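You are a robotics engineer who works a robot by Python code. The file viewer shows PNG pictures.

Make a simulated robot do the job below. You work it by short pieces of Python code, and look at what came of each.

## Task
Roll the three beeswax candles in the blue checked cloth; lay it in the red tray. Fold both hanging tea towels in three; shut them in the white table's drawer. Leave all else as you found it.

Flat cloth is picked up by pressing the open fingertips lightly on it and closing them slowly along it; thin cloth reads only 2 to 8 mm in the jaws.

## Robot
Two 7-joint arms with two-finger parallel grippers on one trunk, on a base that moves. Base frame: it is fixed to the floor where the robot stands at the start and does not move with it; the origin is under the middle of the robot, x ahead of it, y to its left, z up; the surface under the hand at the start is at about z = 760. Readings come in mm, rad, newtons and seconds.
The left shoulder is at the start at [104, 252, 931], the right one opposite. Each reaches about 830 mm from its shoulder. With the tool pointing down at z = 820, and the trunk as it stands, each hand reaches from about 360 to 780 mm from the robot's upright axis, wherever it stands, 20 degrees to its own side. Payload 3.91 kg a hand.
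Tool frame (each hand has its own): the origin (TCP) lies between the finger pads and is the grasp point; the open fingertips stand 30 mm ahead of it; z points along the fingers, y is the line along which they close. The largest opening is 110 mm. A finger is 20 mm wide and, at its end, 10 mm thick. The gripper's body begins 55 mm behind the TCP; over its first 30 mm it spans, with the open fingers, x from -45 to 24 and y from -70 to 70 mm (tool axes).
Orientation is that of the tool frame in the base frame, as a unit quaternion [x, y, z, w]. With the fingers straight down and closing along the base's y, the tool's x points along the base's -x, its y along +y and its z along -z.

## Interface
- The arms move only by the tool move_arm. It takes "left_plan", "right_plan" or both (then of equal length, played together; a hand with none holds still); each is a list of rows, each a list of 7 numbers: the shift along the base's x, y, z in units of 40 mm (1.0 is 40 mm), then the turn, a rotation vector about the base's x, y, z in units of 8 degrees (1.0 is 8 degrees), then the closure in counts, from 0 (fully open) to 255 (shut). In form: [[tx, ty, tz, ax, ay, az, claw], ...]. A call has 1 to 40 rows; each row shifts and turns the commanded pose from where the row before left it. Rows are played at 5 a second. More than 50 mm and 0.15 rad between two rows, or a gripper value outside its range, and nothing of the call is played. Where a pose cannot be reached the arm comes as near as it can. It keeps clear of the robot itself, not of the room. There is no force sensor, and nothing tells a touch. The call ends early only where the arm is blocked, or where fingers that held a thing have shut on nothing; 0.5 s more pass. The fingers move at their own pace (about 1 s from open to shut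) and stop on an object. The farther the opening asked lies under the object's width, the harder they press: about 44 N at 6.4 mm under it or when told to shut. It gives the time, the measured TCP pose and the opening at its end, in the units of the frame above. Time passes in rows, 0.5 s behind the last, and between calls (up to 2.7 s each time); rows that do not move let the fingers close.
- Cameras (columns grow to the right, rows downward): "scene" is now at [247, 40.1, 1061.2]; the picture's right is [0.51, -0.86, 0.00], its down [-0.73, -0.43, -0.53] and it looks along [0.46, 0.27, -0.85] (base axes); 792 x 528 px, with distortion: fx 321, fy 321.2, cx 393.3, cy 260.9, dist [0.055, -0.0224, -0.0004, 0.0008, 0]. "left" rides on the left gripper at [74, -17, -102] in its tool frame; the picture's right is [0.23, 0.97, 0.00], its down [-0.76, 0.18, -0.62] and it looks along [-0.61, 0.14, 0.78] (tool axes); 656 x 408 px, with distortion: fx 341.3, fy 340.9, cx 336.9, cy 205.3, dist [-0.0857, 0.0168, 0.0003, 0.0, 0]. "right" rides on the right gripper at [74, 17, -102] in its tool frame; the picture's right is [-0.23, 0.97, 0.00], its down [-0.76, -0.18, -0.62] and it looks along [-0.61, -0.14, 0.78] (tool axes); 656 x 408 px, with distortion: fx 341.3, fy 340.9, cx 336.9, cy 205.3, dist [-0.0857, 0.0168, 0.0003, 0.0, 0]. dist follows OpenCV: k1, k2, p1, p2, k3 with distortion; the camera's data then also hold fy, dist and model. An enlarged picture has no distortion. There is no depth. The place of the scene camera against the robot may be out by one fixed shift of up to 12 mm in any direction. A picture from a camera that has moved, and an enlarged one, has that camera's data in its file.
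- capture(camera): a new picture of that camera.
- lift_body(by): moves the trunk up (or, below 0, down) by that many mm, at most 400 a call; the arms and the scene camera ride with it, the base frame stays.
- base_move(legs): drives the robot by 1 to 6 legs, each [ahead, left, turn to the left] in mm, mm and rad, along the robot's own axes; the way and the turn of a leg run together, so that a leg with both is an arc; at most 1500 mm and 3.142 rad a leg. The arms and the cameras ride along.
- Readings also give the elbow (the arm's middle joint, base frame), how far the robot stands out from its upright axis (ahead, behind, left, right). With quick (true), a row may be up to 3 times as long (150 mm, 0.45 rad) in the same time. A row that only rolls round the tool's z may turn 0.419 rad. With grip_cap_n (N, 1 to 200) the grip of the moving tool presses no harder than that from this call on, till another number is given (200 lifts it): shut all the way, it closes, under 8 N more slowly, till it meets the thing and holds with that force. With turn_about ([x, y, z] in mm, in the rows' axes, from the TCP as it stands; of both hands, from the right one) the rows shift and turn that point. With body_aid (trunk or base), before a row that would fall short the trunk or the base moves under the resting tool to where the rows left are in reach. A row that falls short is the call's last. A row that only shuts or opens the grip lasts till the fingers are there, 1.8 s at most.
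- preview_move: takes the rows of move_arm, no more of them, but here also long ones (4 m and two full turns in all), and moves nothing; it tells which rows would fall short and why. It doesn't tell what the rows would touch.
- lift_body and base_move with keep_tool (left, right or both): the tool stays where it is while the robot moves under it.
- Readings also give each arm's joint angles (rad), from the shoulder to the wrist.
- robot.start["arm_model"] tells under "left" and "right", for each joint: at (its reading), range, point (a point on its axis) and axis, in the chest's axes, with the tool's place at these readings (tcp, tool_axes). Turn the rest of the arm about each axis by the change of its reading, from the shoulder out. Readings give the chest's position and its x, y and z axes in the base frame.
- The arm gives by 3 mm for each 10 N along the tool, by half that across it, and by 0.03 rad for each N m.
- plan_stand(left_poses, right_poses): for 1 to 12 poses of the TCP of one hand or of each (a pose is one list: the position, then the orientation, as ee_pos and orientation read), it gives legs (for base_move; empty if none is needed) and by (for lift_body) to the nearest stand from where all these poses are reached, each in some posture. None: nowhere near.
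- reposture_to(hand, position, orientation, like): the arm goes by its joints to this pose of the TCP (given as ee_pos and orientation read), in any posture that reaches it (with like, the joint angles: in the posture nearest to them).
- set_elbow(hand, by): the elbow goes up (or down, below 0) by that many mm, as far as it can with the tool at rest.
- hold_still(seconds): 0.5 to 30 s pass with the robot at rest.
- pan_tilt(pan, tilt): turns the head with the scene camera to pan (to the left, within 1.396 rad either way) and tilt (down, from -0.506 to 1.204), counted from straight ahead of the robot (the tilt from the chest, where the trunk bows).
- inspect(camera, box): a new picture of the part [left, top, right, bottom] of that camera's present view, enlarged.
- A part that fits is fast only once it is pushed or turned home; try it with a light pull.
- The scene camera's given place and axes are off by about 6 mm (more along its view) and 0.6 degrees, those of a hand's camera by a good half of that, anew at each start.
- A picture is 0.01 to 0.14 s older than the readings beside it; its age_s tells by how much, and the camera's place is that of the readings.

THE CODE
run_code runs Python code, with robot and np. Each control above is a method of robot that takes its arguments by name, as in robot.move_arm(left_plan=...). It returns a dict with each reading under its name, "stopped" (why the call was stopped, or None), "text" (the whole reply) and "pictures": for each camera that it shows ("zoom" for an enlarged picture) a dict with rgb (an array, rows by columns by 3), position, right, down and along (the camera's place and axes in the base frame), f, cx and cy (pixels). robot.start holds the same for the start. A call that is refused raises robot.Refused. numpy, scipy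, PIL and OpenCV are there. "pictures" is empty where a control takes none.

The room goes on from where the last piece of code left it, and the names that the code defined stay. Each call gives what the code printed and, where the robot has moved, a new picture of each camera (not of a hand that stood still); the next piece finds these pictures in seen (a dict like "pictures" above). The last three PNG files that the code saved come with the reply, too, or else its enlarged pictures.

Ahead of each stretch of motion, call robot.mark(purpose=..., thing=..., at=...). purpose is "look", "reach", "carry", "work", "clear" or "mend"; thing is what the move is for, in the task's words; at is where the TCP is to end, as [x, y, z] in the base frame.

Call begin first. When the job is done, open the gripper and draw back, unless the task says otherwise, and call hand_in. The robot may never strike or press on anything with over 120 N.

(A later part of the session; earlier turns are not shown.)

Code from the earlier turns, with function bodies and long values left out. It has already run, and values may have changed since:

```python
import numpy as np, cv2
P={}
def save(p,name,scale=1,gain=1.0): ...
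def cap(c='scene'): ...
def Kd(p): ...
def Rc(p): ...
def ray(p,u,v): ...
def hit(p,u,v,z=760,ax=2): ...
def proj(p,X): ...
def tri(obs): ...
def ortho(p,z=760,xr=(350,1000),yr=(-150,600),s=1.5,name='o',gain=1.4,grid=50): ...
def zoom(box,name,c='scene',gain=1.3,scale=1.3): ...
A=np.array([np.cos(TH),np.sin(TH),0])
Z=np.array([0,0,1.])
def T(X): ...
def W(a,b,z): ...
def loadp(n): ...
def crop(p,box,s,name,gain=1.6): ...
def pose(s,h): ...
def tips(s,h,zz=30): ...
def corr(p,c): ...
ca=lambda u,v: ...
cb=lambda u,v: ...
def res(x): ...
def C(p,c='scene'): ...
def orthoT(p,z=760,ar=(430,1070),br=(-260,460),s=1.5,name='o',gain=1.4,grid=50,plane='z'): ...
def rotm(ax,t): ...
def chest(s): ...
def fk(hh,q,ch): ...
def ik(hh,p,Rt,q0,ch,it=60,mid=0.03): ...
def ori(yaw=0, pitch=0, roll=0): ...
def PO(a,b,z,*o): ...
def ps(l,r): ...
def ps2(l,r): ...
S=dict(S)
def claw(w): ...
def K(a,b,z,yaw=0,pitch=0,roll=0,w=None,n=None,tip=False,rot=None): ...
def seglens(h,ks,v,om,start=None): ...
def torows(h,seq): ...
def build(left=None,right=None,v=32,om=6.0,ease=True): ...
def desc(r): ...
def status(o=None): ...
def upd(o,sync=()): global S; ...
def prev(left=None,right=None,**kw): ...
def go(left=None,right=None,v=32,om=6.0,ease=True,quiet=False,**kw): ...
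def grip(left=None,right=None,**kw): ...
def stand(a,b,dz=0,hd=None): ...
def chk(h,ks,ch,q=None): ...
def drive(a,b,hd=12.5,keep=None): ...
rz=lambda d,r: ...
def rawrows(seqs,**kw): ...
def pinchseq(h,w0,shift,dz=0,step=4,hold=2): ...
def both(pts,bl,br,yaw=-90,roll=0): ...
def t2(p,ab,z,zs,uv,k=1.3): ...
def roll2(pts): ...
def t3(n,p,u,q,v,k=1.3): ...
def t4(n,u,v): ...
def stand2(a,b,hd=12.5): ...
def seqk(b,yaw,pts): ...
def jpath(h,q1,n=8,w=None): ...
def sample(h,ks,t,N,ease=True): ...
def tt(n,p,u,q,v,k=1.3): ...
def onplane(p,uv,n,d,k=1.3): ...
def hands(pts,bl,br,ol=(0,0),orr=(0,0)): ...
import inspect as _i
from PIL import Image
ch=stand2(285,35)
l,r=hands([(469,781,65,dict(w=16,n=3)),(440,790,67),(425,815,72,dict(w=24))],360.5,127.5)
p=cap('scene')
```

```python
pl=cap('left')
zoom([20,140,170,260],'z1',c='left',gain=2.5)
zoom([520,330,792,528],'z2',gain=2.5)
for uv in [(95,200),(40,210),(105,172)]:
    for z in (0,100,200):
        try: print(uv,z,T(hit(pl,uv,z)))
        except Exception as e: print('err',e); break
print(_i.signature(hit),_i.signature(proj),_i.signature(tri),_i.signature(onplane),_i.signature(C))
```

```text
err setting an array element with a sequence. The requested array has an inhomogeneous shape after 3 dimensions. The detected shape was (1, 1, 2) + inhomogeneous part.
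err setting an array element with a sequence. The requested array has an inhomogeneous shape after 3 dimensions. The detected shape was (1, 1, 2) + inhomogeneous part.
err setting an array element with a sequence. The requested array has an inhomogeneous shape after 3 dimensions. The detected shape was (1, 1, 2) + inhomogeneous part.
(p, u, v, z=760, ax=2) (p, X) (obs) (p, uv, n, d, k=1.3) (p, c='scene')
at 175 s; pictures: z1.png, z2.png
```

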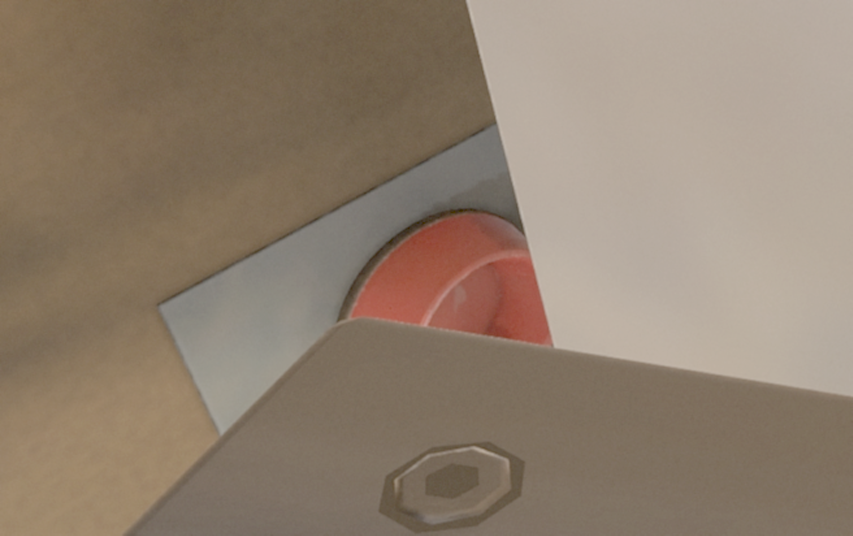

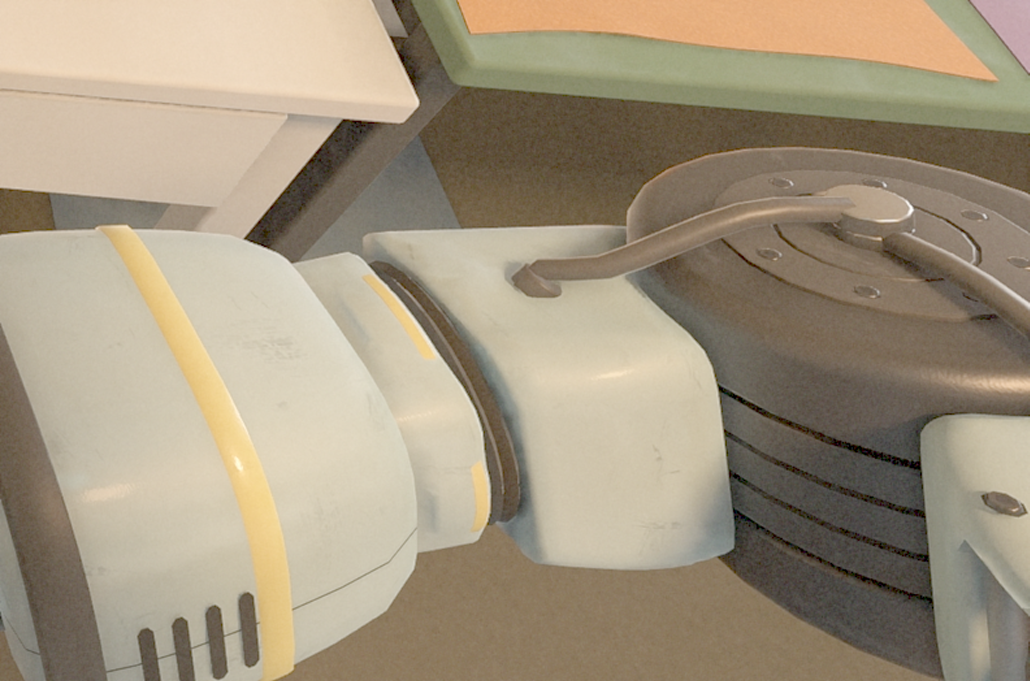

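```python
plc=C(pl,'left')
for nm,uv in [('mat corner',(48,193.5+15)),('mat edge',(107,168)),('bowl near',(80,212)),('bowl left',(102,187)),('mat front',(58,237))]:
    print(nm,T(hit(plc,uv[0],uv[1],0)).round())
ps=C(cap('scene'))
k=272/1030
for nm,uv in [('mat L',(52,200)),('mat R1',(420,140)),('mat R2',(458,225))]:
    print(nm,T(hit(ps,520+uv[0]*k,330+uv[1]*k*198/180,0)).round())
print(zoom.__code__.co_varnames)
```

```text
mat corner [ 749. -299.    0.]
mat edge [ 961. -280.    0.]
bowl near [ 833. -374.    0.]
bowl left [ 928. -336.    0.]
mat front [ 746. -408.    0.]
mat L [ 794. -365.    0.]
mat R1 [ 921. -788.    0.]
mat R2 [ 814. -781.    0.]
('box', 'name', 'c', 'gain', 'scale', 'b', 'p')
at 175 s; pictures: none, as the robot has not moved
```

```python
robot.mark(purpose='reach',thing='green tea towel',at=list(W(860,-61,1000)))
l=[K(440,290,900,-90,92,tip=True,w=45),K(490,165,1017,-90,125,tip=True)]
r=[K(440,60,900,90,92,tip=True,w=45),K(490,-63,1017,90,125,tip=True)]
l2,r2=hands([(490,1017,125)],165,-63)
print(np.abs(l2[0]['r'].as_matrix()-l[1]['r'].as_matrix()).max(), l2[0]['p']-l[1]['p'])
print(np.abs(r2[0]['r'].as_matrix()-r[1]['r'].as_matrix()).max(), r2[0]['p']-r[1]['p'])
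```

```text
0.0 [0. 0. 0.]
0.0 [0. 0. 0.]
at 175 s; pictures: none, as the robot has not moved
```

```python
print(prev(l,r))
go(l,r,v=36,om=7)
```

```text
9 rows: every row is in reach
None
8 rows
left T [466.6 164.7 999.9] err [ 1.2 -0.3  0.1] ang 0.3 w 44.6 q [1.691, 0.229, -1.883, 1.625, -0.983, -1.737, 0.316] elb [ 270.   445.9 1007. ]
right T [466.5 -63.2 999.8] err [ 1.1 -0.2  0. ] ang 0.2 w 44.6 q [1.785, 0.737, -2.016, 1.881, -1.08, -1.662, 0.564] elb [ 214.3 -308.6 1049.9]
t 176.9 stopped None base [-101.8  146.9] 12.6 chest [ -55.2  147.3 1140.2] out [610.0, 290.0, 360.0, 530.0]
at 177 s; pictures: scene, right, left
```

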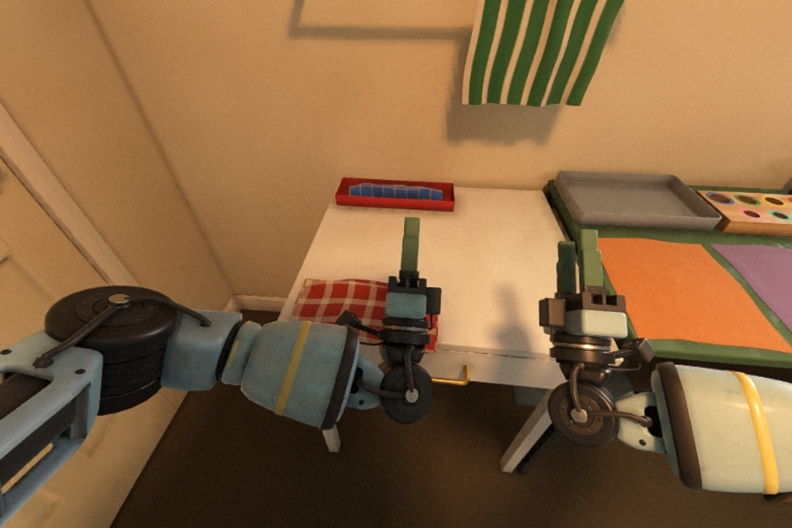

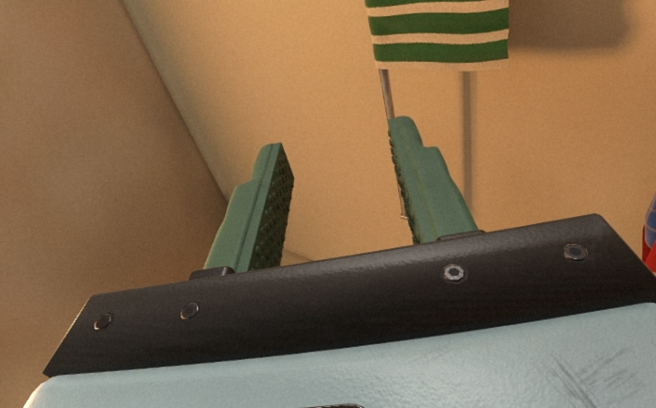

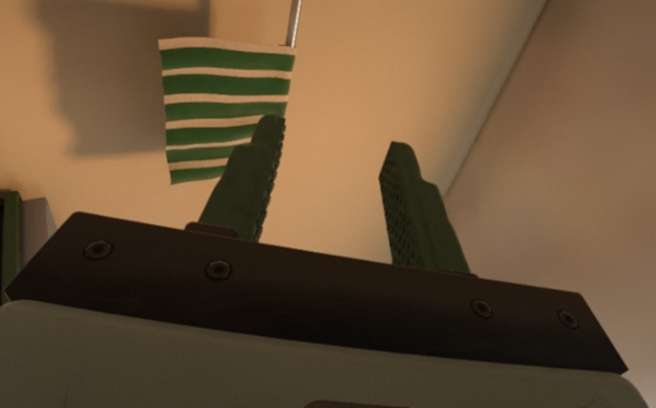

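```python
ch=stand2(265,40)
l,r=hands([(944,1054,130),(944,1071,130)],52.5,-175.5)
chk('left',l,ch); chk('right',r,ch)
o=drive(265,40)
status()
```

```text
left [ 921.    52.5 1034.7] e 0.0 0.00 [ 1.73  0.15 -1.78  1.28 -1.01 -1.52  0.48] elb [ 646.2  311.7 1019.2]
left [ 921.    52.5 1051.7] e 0.0 0.00 [ 1.73  0.17 -1.73  1.32 -1.03 -1.49  0.44] elb [ 646.2  317.6 1020.5]
right [ 921.  -175.5 1034.7] e 0.0 0.00 [ 1.81  0.64 -1.89  1.57 -1.08 -1.48  0.71] elb [ 604.1 -390.5 1053.1]
right [ 921.  -175.5 1051.7] e 0.0 0.00 [ 1.8   0.67 -1.82  1.6  -1.09 -1.44  0.67] elb [ 599.9 -397.1 1053.7]
left T [832.4  56.2 999. ] err [ 367.  -108.8   -0.8] ang 0.3 w 44.6 q [1.691, 0.23, -1.883, 1.628, -0.981, -1.735, 0.316] elb [ 635.8  339.3 1006.9]
right T [ 831.2 -171.3  998.9] err [ 365.8 -108.3   -0.9] ang 0.1 w 44.6 q [1.785, 0.738, -2.016, 1.883, -1.08, -1.658, 0.564] elb [ 578.6 -416.2 1050.1]
t 179.6 stopped None base [266.4  37.1] 12.3 chest [ 310.8   40.2 1140.3] out [610.0, 290.0, 360.0, 530.0]
left T [832.4  56.2 999. ] err [0. 0. 0.] ang 0.0 w 44.6 q [1.691, 0.23, -1.883, 1.628, -0.981, -1.735, 0.316] elb [ 635.8  339.3 1006.9]
right T [ 831.2 -171.3  998.9] err [0. 0. 0.] ang 0.0 w 44.6 q [1.785, 0.738, -2.016, 1.883, -1.08, -1.658, 0.564] elb [ 578.6 -416.2 1050.1]
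t 179.6 stopped None base [266.4  37.1] 12.3 chest [ 310.8   40.2 1140.3] out [610.0, 290.0, 360.0, 530.0]
at 180 s; pictures: scene, right, left
```

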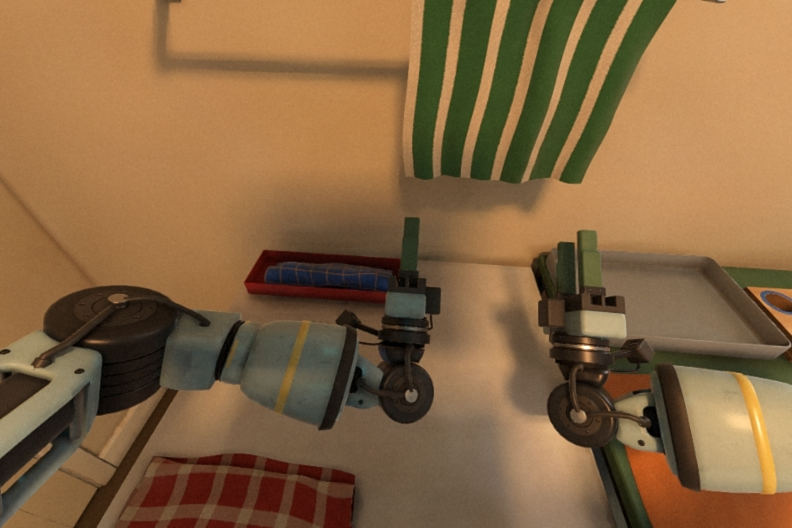

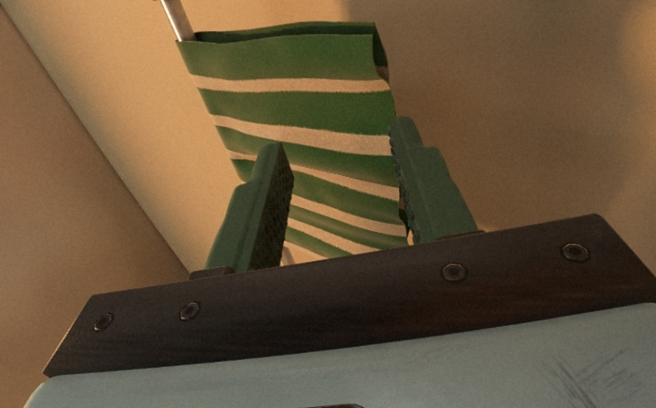

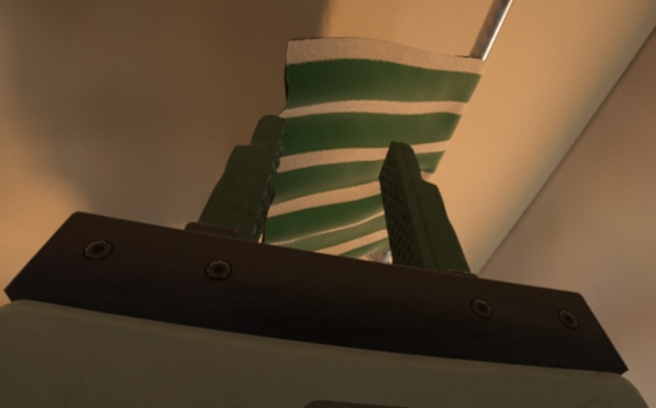

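```python
P['gs']=zoom([390,100,630,260],'z1',gain=1.5)
P['gl']=zoom([210,20,410,145],'z2',c='left',gain=2.0)
P['gr']=zoom([290,5,490,130],'z3',c='right',gain=1.6)
for k_ in ('gs','gl','gr'): print(P[k_]['rgb'].shape, T(P[k_]['position']).round())
```

```text
(524, 792, 3) [ 476.   49. 1297.]
(412, 656, 3) [758. 130. 926.]
(412, 656, 3) [ 758. -245.  926.]
at 180 s; pictures: z1.png, z2.png, z3.png
```

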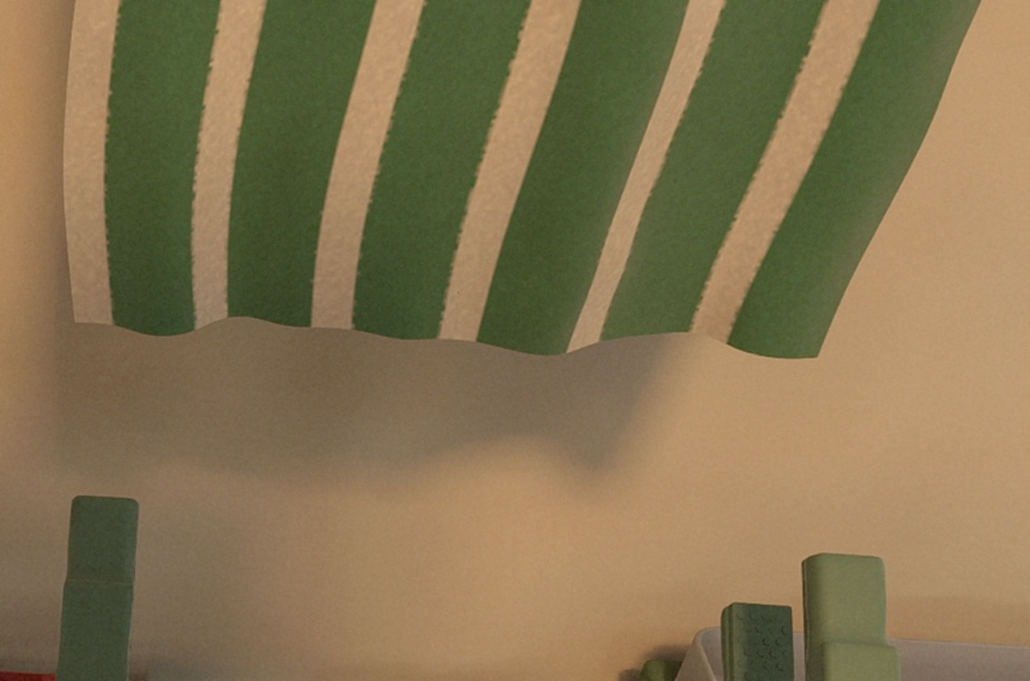

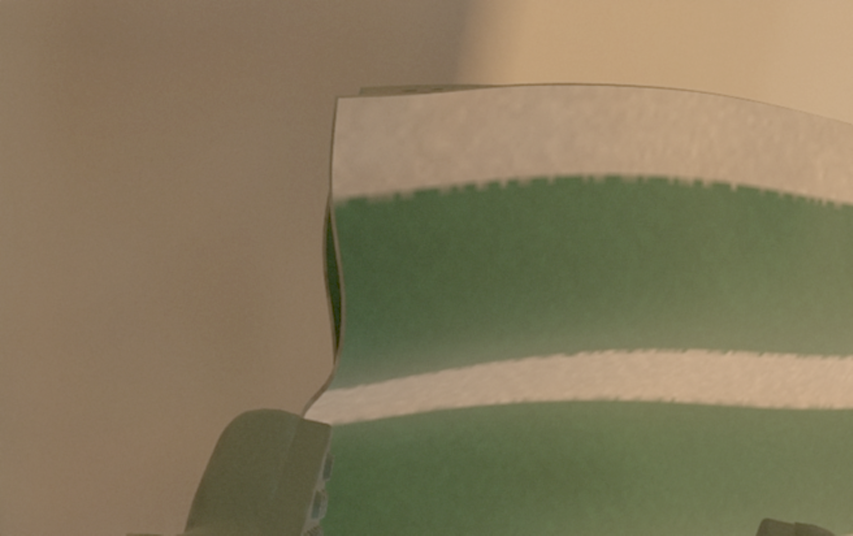

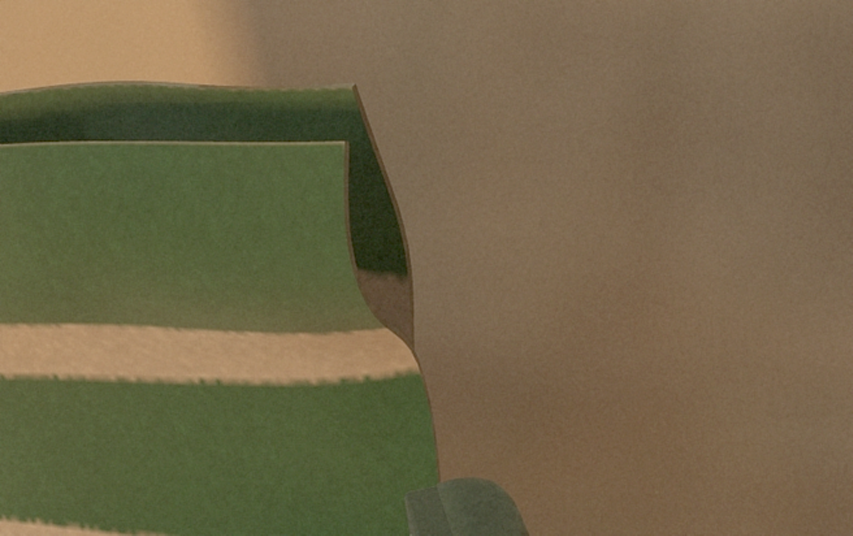

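```python
tt('L corner',P['gs'],(75,322),P['gl'],(338,98))
tt('L s1',P['gs'],(113,324),P['gl'],(331,204))
tt('L s2a',P['gs'],(195,330),P['gl'],(328,385))
tt('R corner',P['gs'],(817,357),P['gr'],(347,143))
tt('R s1',P['gs'],(727,344),P['gr'],(383,328))
tt('R s2',P['gs'],(692,332),P['gr'],(422,372))
# back-layer corner rays
for nm,p,uv in (('Lback',P['gl'],(360,88)),('Rback',P['gr'],(355,86)),('Rback s1',P['gr'],(408,276)),('Lback low',P['gl'],(324,255))):
    for a_ in (955,965,975,985):
        print(nm,a_,np.round(onplane(p,uv,A,a_),1))
```

```text
L corner [ 953.    74.9 1038.7] [0.7, 1.8]
L s1 [ 951.8   60.1 1039.2] [0.0, 0.1]
L s2a [ 948.3   30.4 1040.8] [2.6, 5.9]
R corner [ 945.5 -195.8 1043.2] [4.8, 10.4]
R s1 [ 950.6 -165.7 1044.6] [6.1, 12.1]
R s2 [ 959.2 -155.  1043.9] [4.6, 8.8]
Lback 955 [ 915.9  281.2 1043.4]
Lback 965 [ 926.2  280.7 1049.4]
Lback 975 [ 936.6  280.2 1055.3]
Lback 985 [ 946.9  279.7 1061.3]
Rback 955 [ 976.2    8.8 1047.5]
Rback 965 [ 985.5   13.1 1053.7]
Rback 975 [ 994.8   17.4 1059.8]
Rback 985 [1004.1   21.7 1066. ]
Rback s1 955 [ 970.1   36.5 1042.9]
Rback s1 965 [ 979.1   42.2 1048.8]
Rback s1 975 [ 988.1   47.9 1054.7]
Rback s1 985 [ 997.    53.5 1060.6]
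Lback low 955 [ 921.4  256.3 1041.1]
Lback low 965 [ 932.   254.6 1046.9]
Lback low 975 [ 942.6  252.8 1052.7]
Lback low 985 [ 953.3  251.1 1058.6]
at 180 s; pictures: none, as the robot has not moved
```

```python
from scipy.spatial.transform import Rotation as Rot
def tipc(h):
    d=S[h] if h in S else None
    return d
print([k for k in S.keys()][:30])
print({k:(v if not isinstance(v,dict) else list(v.keys())) for k,v in S.items() if k not in('pictures','text')})
```

```text
['stopped', 'text', 'time_s', 'left_ee_pos', 'left_orientation', 'left_grip_width', 'left_joint angles', 'left_elbow', 'right_ee_pos', 'right_orientation', 'right_grip_width', 'right_joint angles', 'right_elbow', 'trunk travel left (down, up)', 'robot x, y, heading', 'stands out', 'chest position', 'chest axes', 'head pan, tilt', 'pictures']
{'stopped': None, 'time_s': 179.6, 'left_ee_pos': [800.5, 235.0, 999.0], 'left_orientation': [0.29, 0.362, 0.691, 0.554], 'left_grip_width': 44.6, 'left_joint angles': [1.691, 0.23, -1.883, 1.628, -0.981, -1.735, 0.316], 'left_elbow': [547.3, 468.9, 1006.9], 'right_ee_pos': [848.6, 12.7, 998.9], 'right_orientation': [-0.36, 0.289, -0.556, 0.691], 'right_grip_width': 44.6, 'right_joint angles': [1.785, 0.738, -2.016, 1.883, -1.08, -1.658, 0.564], 'right_elbow': [655.0, -281.1, 1050.1], 'trunk travel left (down, up)': [-395.0, 119.0], 'robot x, y, heading': [252.1, 93.9, 0.214], 'stands out': [610.0, 290.0, 360.0, 530.0], 'chest position': [294.7, 106.5, 1140.3], 'chest axes': [[0.8682, 0.1891, -0.4587], [-0.2127, 0.9771, 0.0002], [0.4482, 0.0974, 0.8886]], 'head pan, tilt': [0.098, 0.752]}
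at 180 s; pictures: none, as the robot has not moved
```

```python
def tippts(h,S_=None):
    S_=S_ or S
    p=np.array(S_[h+'_ee_pos']); R=Rot.from_quat(S_[h+'_orientation']).as_matrix(); w=S_[h+'_grip_width']
    out={}
    for sy in (-1,1):
        for sx in (-1,1):
            for nm,t in (('in',0),('out',10)):
                out[(sy,sx,nm)]=p+R@np.array([sx*10,sy*(w/2+t),30])
    return out
import cv2
def overlay(p,pts,name,k=1.3,gain=1.5):
    im=np.clip(255*(p['rgb']/255.)**(1/gain),0,255).astype(np.uint8)
    im=cv2.resize(im,None,fx=k,fy=k,interpolation=cv2.INTER_CUBIC)
    for X in pts:
        uv=np.array(proj(p,np.array(X))).ravel()[:2]*k
        cv2.circle(im,(int(round(uv[0])),int(round(uv[1]))),2,(0,255,255),-1)
    Image.fromarray(im).save(name+'.png')
pts=list(tippts('left').values())+list(tippts('right').values())
overlay(P['gs'],pts,'z1')
for h in ('left','right'):
    for k_,X in tippts(h).items():
        print(h,k_,T(X).round(1),(np.array(proj(P['gs'],X)).ravel()[:2]*1.3).round())
overlay(P['gl'],list(tippts('left').values()),'z2'); overlay(P['gr'],list(tippts('right').values()),'z3')
```

```text
left (-1, -1, 'in') [869.8  46.2 997.8] [136. 545.]
left (-1, -1, 'out') [875.5  46.2 989.5] [135. 554.]
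left (-1, 1, 'in') [869.7  66.2 997.8] [ 80. 542.]
left (-1, 1, 'out') [875.4  66.2 989.5] [ 80. 551.]
left (1, -1, 'in') [ 844.4   46.2 1034.4] [140. 502.]
left (1, -1, 'out') [ 838.7   46.2 1042.6] [141. 492.]
left (1, 1, 'in') [ 844.3   66.2 1034.4] [ 78. 499.]
left (1, 1, 'out') [ 838.6   66.2 1042.6] [ 77. 488.]
right (-1, -1, 'in') [ 843.  -161.3 1034.4] [804. 542.]
right (-1, -1, 'out') [ 837.3 -161.2 1042.6] [821. 531.]
right (-1, 1, 'in') [ 843.  -181.3 1034.4] [871. 545.]
right (-1, 1, 'out') [ 837.3 -181.2 1042.6] [889. 535.]
right (1, -1, 'in') [ 868.6 -161.3  997.8] [740. 582.]
right (1, -1, 'out') [ 874.4 -161.4  989.6] [727. 590.]
right (1, 1, 'in') [ 868.6 -181.3  997.9] [800. 585.]
right (1, 1, 'out') [ 874.3 -181.4  989.7] [786. 593.]
at 180 s; pictures: z1.png, z2.png, z3.png
```

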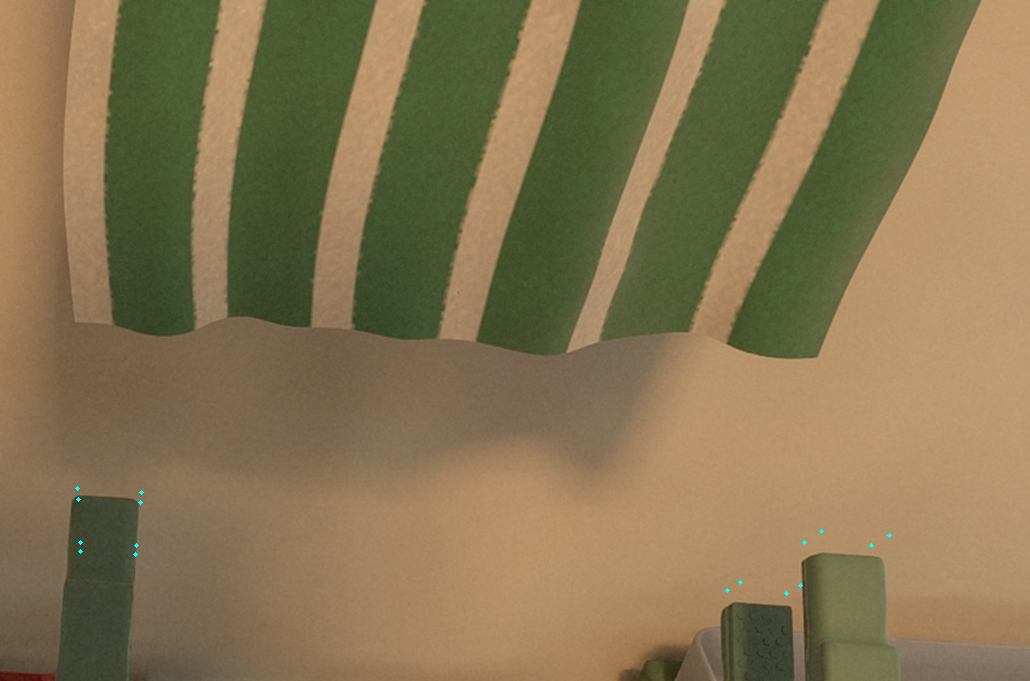

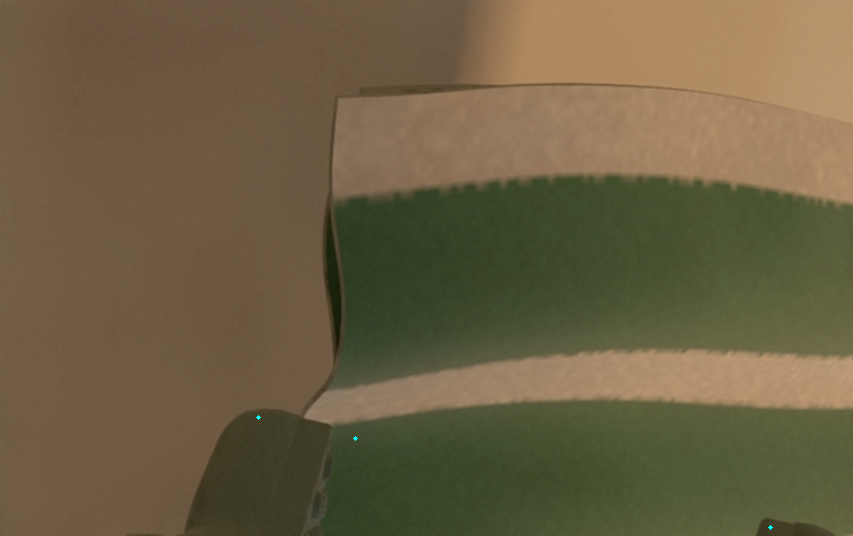

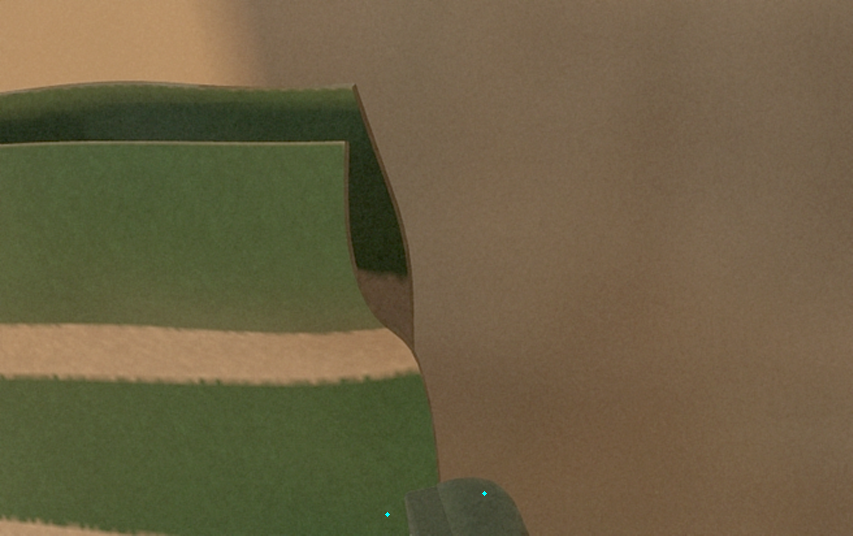

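```python
def sh(u,d): return (u[0]+d[0],u[1]+d[1])
dl=(2,-6); dr=(3,-19)
tt('L corner',P['gs'],sh((75,322),dl),P['gl'],(338,98))
tt('L s1',P['gs'],sh((113,324),dl),P['gl'],(331,204))
tt('L mid',P['gs'],sh((155,335),dl),P['gl'],(343,300))
tt('L s2a',P['gs'],sh((195,330),dl),P['gl'],(328,385))
tt('R corner',P['gs'],sh((817,357),dr),P['gr'],(347,143))
tt('R mid',P['gs'],sh((765,357),dr),P['gr'],(353,260))
tt('R s1',P['gs'],sh((727,344),dr),P['gr'],(383,328))
tt('R s2',P['gs'],sh((692,332),dr),P['gr'],(422,372))
for nm,p,uv in (('Lback',P['gl'],(360,88)),('Rback',P['gr'],(355,86)),('Rback s1',P['gr'],(408,276)),('Lback low',P['gl'],(324,255))):
    for a_ in (960,970,980,990):
        print(nm,a_,T(onplane(p,uv,A,a_)).round(1))
```

```text
L corner [ 955.3   74.3 1040. ] [0.6, 1.6]
L s1 [ 953.9   59.5 1040.5] [0.2, 0.5]
L mid [ 947.6   45.  1040.9] [3.3, 7.9]
L s2a [ 950.2   29.6 1042.1] [2.1, 4.7]
R corner [ 950.8 -195.4 1047.4] [1.5, 3.2]
R mid [ 949.3 -177.8 1047.9] [4.2, 8.5]
R s1 [ 955.5 -165.  1048.7] [2.1, 4.1]
R s2 [ 964.2 -154.2 1048. ] [0.4, 0.7]
Lback 960 [ 960.    74.9 1046.4]
Lback 970 [ 970.    72.2 1052.4]
Lback 980 [ 980.    69.5 1058.3]
Lback 990 [ 990.    66.8 1064.3]
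Rback 960 [ 960.  -201.6 1050.6]
Rback 970 [ 970.  -199.4 1056.7]
Rback 980 [ 980.  -197.3 1062.9]
Rback 990 [ 990.  -195.1 1069.1]
Rback s1 960 [ 960.  -172.5 1045.8]
Rback s1 970 [ 970.  -168.9 1051.7]
Rback s1 980 [ 980.  -165.3 1057.7]
Rback s1 990 [ 990.  -161.7 1063.6]
Lback low 960 [ 960.    48.8 1044. ]
Lback low 970 [ 970.    44.8 1049.8]
Lback low 980 [ 980.    40.8 1055.6]
Lback low 990 [ 990.    36.8 1061.5]
at 180 s; pictures: none, as the robot has not moved
```

```python
HL=(951,1040); HR=(954,1048); BL,BR=50,-172
def hk(da,dz,pitch,bl=None,br=None,**kw):
    return (K(HL[0]+da,BL if bl is None else bl,HL[1]+dz,-90,pitch,tip=True,**kw),K(HR[0]+da,BR if br is None else br,HR[1]+dz,90,pitch,tip=True,**kw))
ks=[hk(-24,-3,130),hk(-4,6,130,n=2)]
l=[k[0] for k in ks]; r=[k[1] for k in ks]
robot.mark(purpose='reach',thing='green tea towel',at=list(W(925,-61,1048)))
go(l,r,v=26)
P['gs2']=zoom([390,120,630,280],'z1',gain=1.5)
P['gl2']=zoom([210,40,430,180],'z2',c='left',gain=2.0)
P['gr2']=zoom([250,40,470,180],'z3',c='right',gain=1.8)
```

```text
6 rows
left T [ 923.5   50.1 1026.6] err [-0.5  0.1 -0.1] ang 0.2 w 44.6 q [1.751, 0.117, -1.847, 1.227, -0.97, -1.552, 0.531] elb [ 646.6  301.3 1025.1]
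right T [ 927.1 -171.6 1035.7] err [0.1 0.4 1. ] ang 0.1 w 44.6 q [1.841, 0.607, -1.932, 1.524, -1.042, -1.494, 0.738] elb [ 608.2 -379.6 1060.1]
t 181.4 stopped None base [266.7  37. ] 12.3 chest [ 310.8   40.3 1139.5] out [710.0, 290.0, 340.0, 500.0]
at 181 s; pictures: scene, right, left, z1.png, z2.png, z3.png
```

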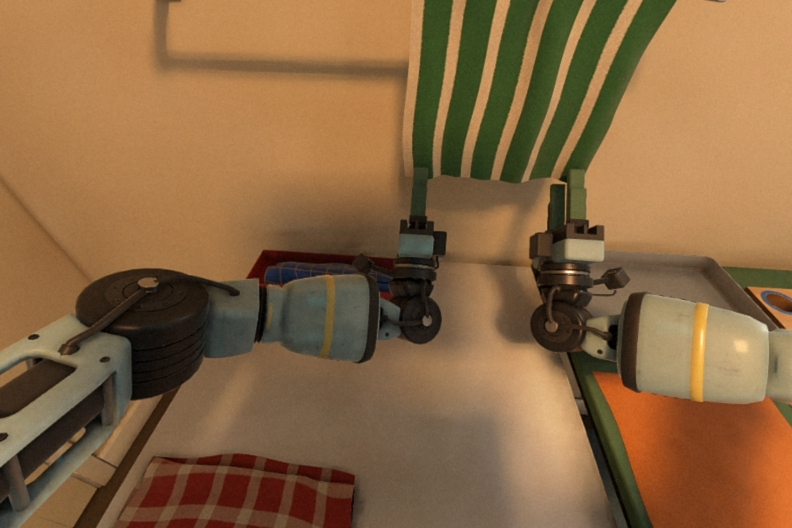

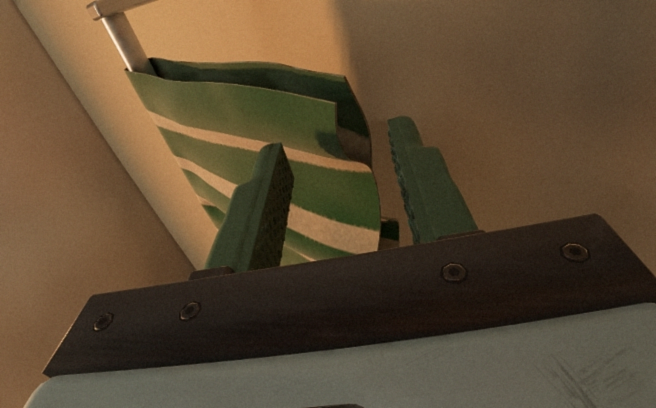

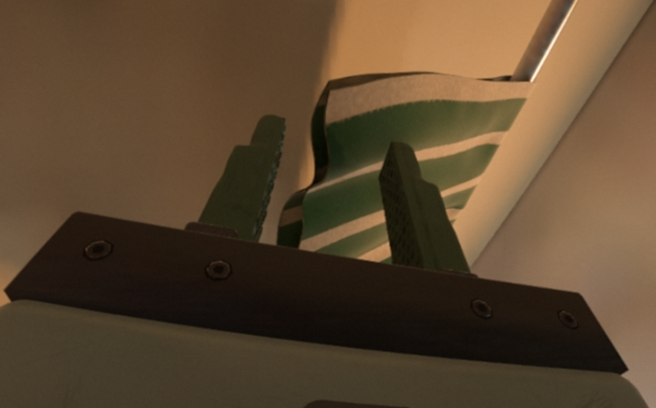

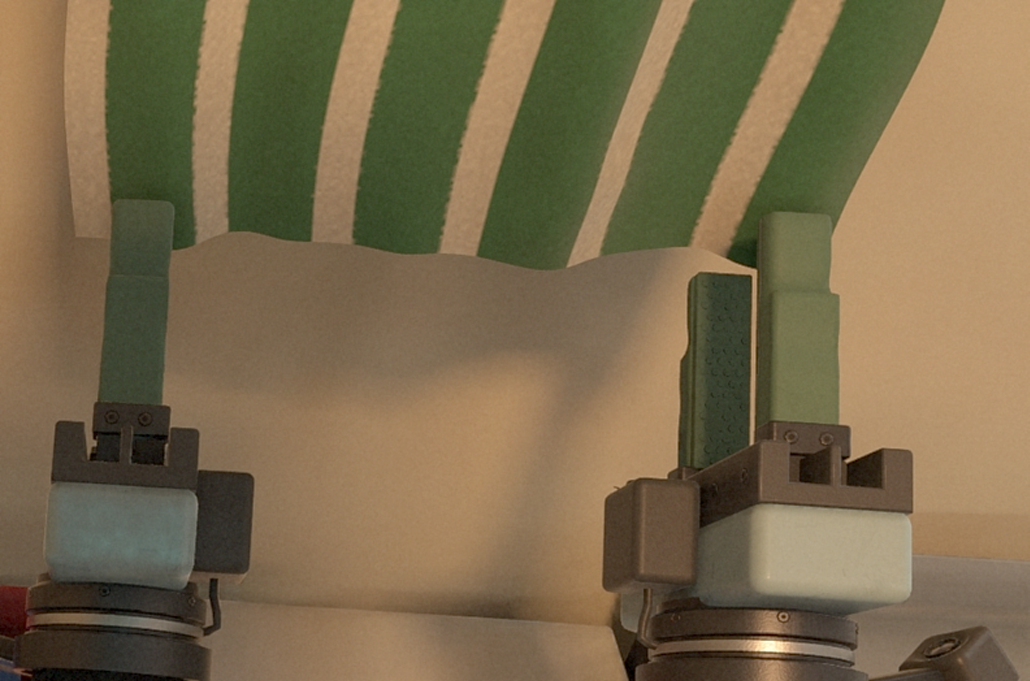

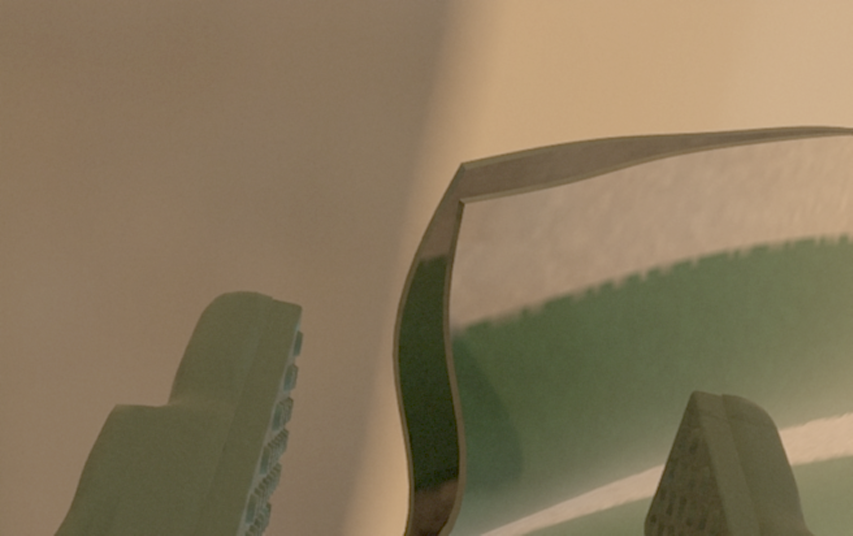

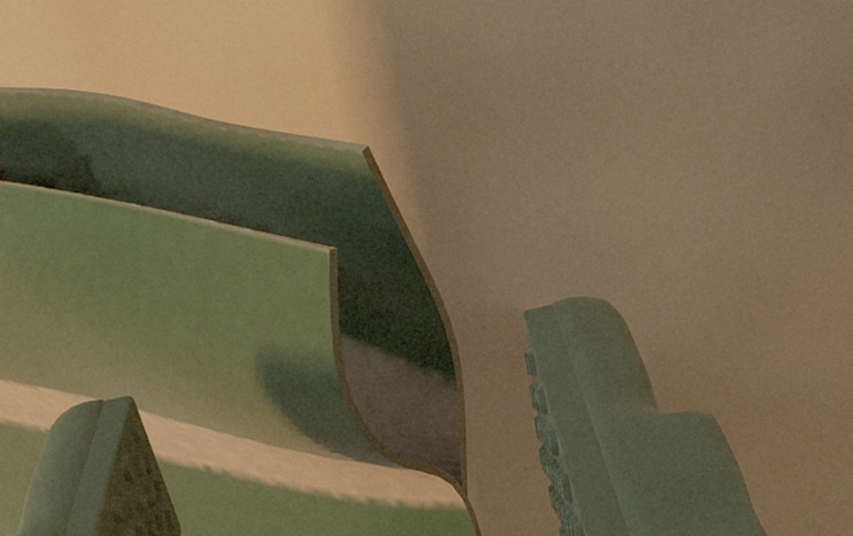

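```python
tt('L corner',P['gl'],(338,98),P['gl2'],(462,203))
tt('L s1',P['gl'],(331,204),P['gl2'],(451,335))
tt('L back corner',P['gl'],(360,88),P['gl2'],(462,164))
tt('R corner',P['gr'],(347,143),P['gr2'],(333,249))
tt('R s1',P['gr'],(383,328),P['gr2'],(395,462))
tt('R s2',P['gr'],(422,372),P['gr2'],(470,508))
tt('R back corner',P['gr'],(355,86),P['gr2'],(366,148))
tt('R back s1',P['gr'],(408,276),P['gr2'],(457,378))
for h in ('left','right'):
    for k_,X in tippts(h).items():
        if T(X)[2]<S[h+'_ee_pos'][2]+15: print(h,k_,T(X).round(1))
```

```text
L corner [ 953.7   75.4 1039.4] [2.3, 3.2]
L s1 [ 950.9   61.  1039.1] [3.6, 4.9]
L back corner [ 967.7   73.3 1051.3] [2.8, 3.7]
R corner [ 952.  -195.9 1048.7] [1.4, 2.1]
R s1 [ 955.8 -166.1 1050.2] [4.2, 5.7]
R s2 [ 965.2 -153.9 1048.8] [0.4, 0.6]
R back corner [ 967.5 -200.2 1055.4] [1.5, 2.1]
R back s1 [ 973.8 -167.6 1054.1] [0.6, 0.8]
left (-1, -1, 'in') [ 960.9   40.2 1028.9]
left (-1, -1, 'out') [ 967.3   40.2 1021.2]
left (-1, 1, 'in') [ 960.8   60.2 1028.8]
left (-1, 1, 'out') [ 967.3   60.2 1021.2]
right (1, -1, 'in') [ 964.4 -161.6 1037.9]
right (1, -1, 'out') [ 970.9 -161.6 1030.3]
right (1, 1, 'in') [ 964.4 -181.6 1037.9]
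right (1, 1, 'out') [ 970.9 -181.6 1030.2]
at 181 s; pictures: none, as the robot has not moved
```

```python
ks=[hk(-4,23,130,n=3)]
go([k[0] for k in ks],[k[1] for k in ks])
P['gl3']=zoom([210,60,430,200],'z2',c='left',gain=2.0)
P['gr3']=zoom([250,60,470,200],'z3',c='right',gain=1.8)
```

```text
3 rows
left T [ 924.3   50.3 1043.7] err [ 0.3  0.3 -0. ] ang 0.2 w 44.6 q [1.772, 0.131, -1.827, 1.262, -0.958, -1.541, 0.503] elb [ 648.7  305.8 1032.9]
right T [ 927.2 -172.3 1051.6] err [ 0.2 -0.3 -0.1] ang 0.2 w 44.6 q [1.873, 0.623, -1.936, 1.557, -1.019, -1.484, 0.721] elb [ 607.2 -384.4 1071.1]
t 182.5 stopped None base [266.7  37. ] 12.3 chest [ 310.7   40.4 1140.5] out [710.0, 290.0, 340.0, 500.0]
at 183 s; pictures: scene, right, left, z2.png, z3.png
```

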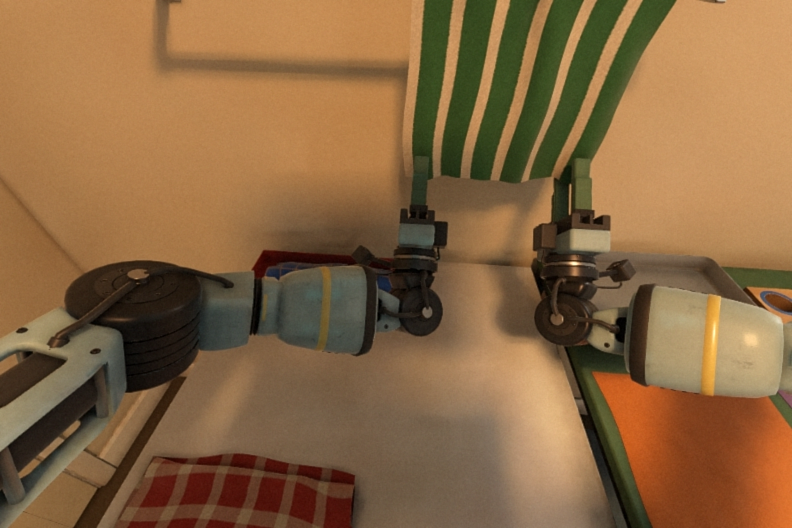

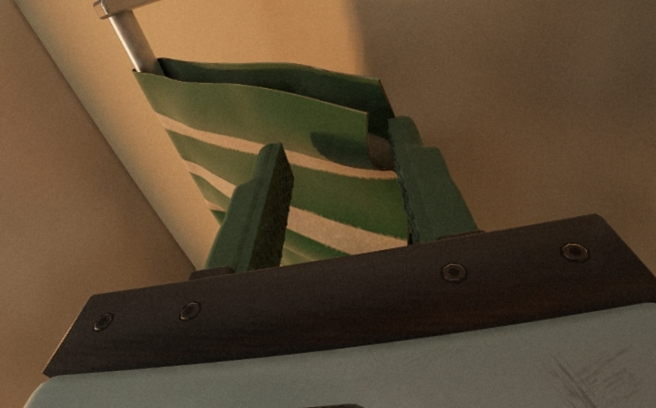

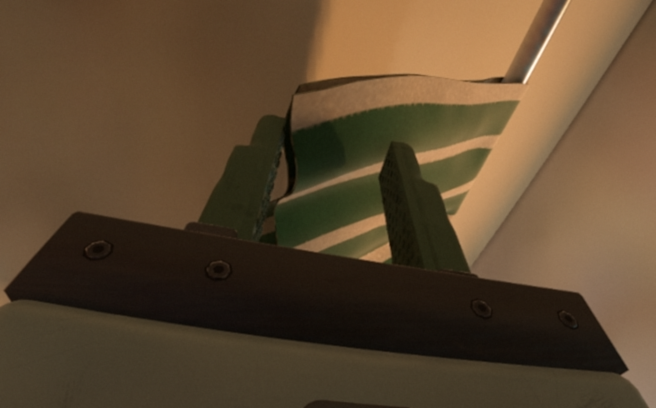

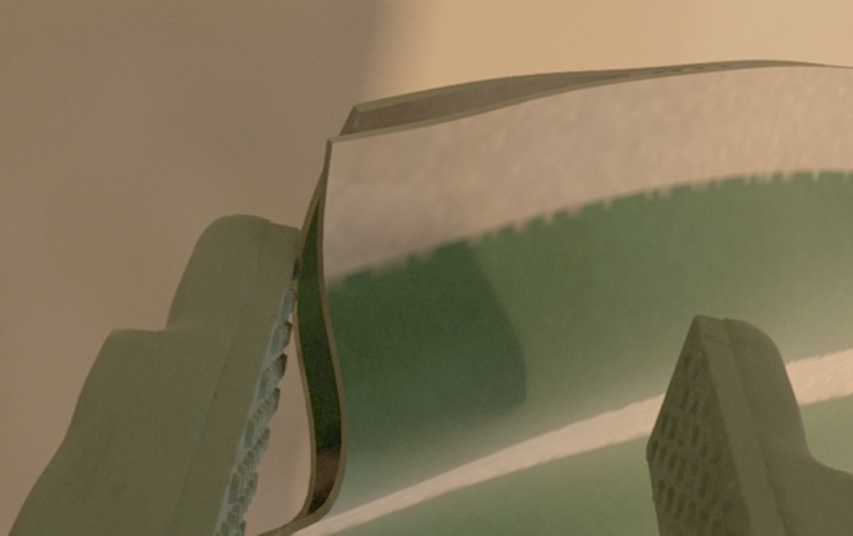

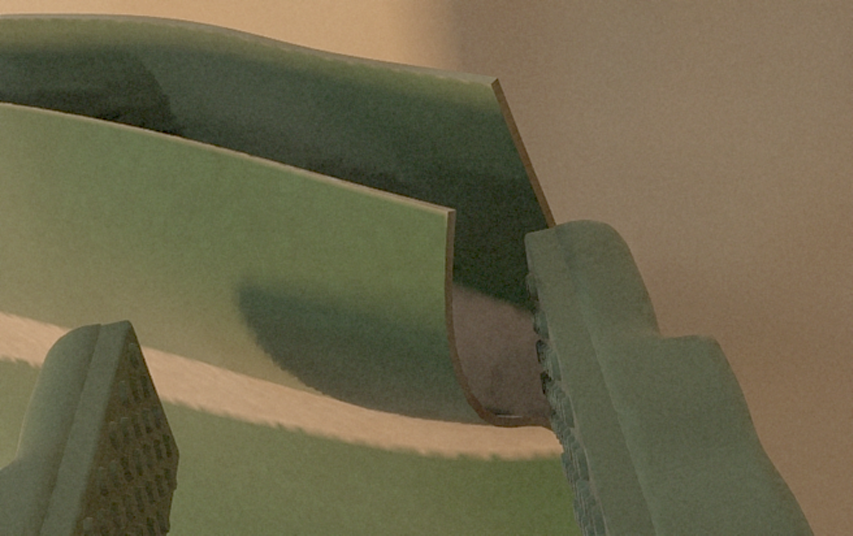

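```python
tt('Lb s2',P['gl2'],(410,498),P['gl3'],(311,478))
tt('Lb s1',P['gl2'],(417,260),P['gl3'],(312,200))
tt('Lb corner',P['gl2'],(462,164),P['gl3'],(356,105))
tt('Lf corner',P['gl2'],(462,203),P['gl3'],(330,141))
tt('Lf s1',P['gl2'],(451,335),P['gl3'],(325,288))
for uv in ((312,200),(298,300),(305,400),(311,478)):
    print(uv,[T(onplane(P['gl3'],uv,Z,z_)).round() for z_ in (1046,1050)])
for uv in ((325,288),(340,380),(344,450),(325,512)):
    print(uv,[T(onplane(P['gl3'],uv,Z,z_)).round() for z_ in (1039,1041)])
zoom([255,95,315,175],'z2',c='left',gain=2.6)
```

```text
Lb s2 [ 953.9   34.9 1043.1] [8.2, 8.8]
Lb s1 [ 977.    56.8 1055.9] [0.1, 0.1]
Lb corner [ 974.4   70.4 1058. ] [2.7, 2.9]
Lf corner [ 951.7   76.8 1037.7] [0.5, 0.5]
Lf s1 [ 948.2   63.2 1037.1] [0.8, 0.9]
(312, 200) [array([ 964.,   64., 1046.]), array([ 969.,   61., 1050.])]
(298, 300) [array([ 964.,   52., 1046.]), array([ 969.,   48., 1050.])]
(305, 400) [array([ 960.,   40., 1046.]), array([ 965.,   36., 1050.])]
(311, 478) [array([ 956.,   31., 1046.]), array([ 961.,   26., 1050.])]
(325, 288) [array([ 950.,   62., 1039.]), array([ 953.,   60., 1041.])]
(340, 380) [array([ 946.,   53., 1039.]), array([ 948.,   51., 1041.])]
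(344, 450) [array([ 943.,   46., 1039.]), array([ 945.,   44., 1041.])]
(325, 512) [array([ 944.,   37., 1039.]), array([ 946.,   34., 1041.])]
at 183 s; pictures: z2.png
```

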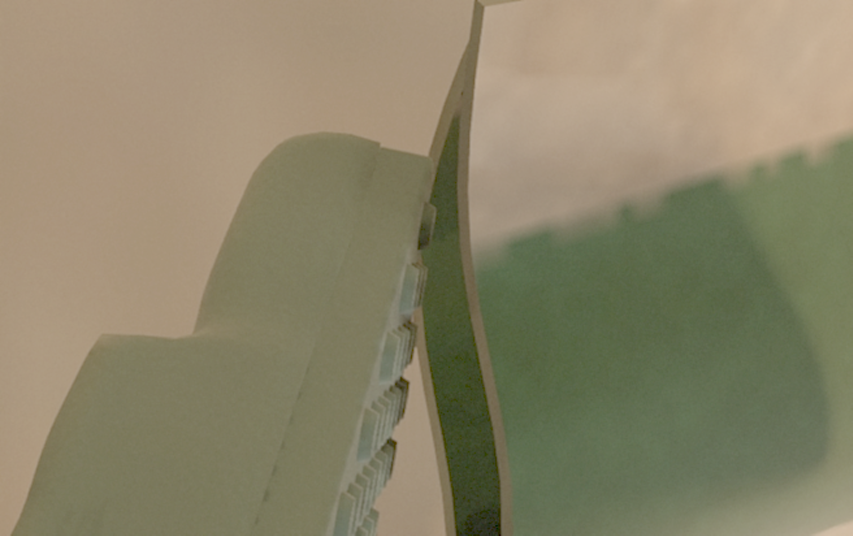

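```python
ks=[hk(-4,23,130,n=6,w=0)]
go([k[0] for k in ks],[k[1] for k in ks],grip_cap_n=35)
P['gl3']=zoom([230,60,450,200],'z2',c='left',gain=2.0)
P['gr3']=zoom([230,60,450,200],'z3',c='right',gain=1.8)
```

```text
6 rows
left T [ 923.9   50.2 1044.3] err [-0.1  0.2  0.6] ang 0.1 w 1.8 q [1.773, 0.136, -1.826, 1.269, -0.958, -1.536, 0.501] elb [ 648.9  307.8 1034. ]
right T [ 927.1 -172.2 1052. ] err [ 0.1 -0.2  0.3] ang 0.2 w 1.8 q [1.873, 0.623, -1.934, 1.557, -1.019, -1.484, 0.719] elb [ 607.2 -384.4 1071.1]
t 185.3 stopped None base [266.7  37. ] 12.3 chest [ 310.6   40.4 1140.5] out [690.0, 290.0, 340.0, 500.0]
at 186 s; pictures: scene, right, left, z2.png, z3.png
```

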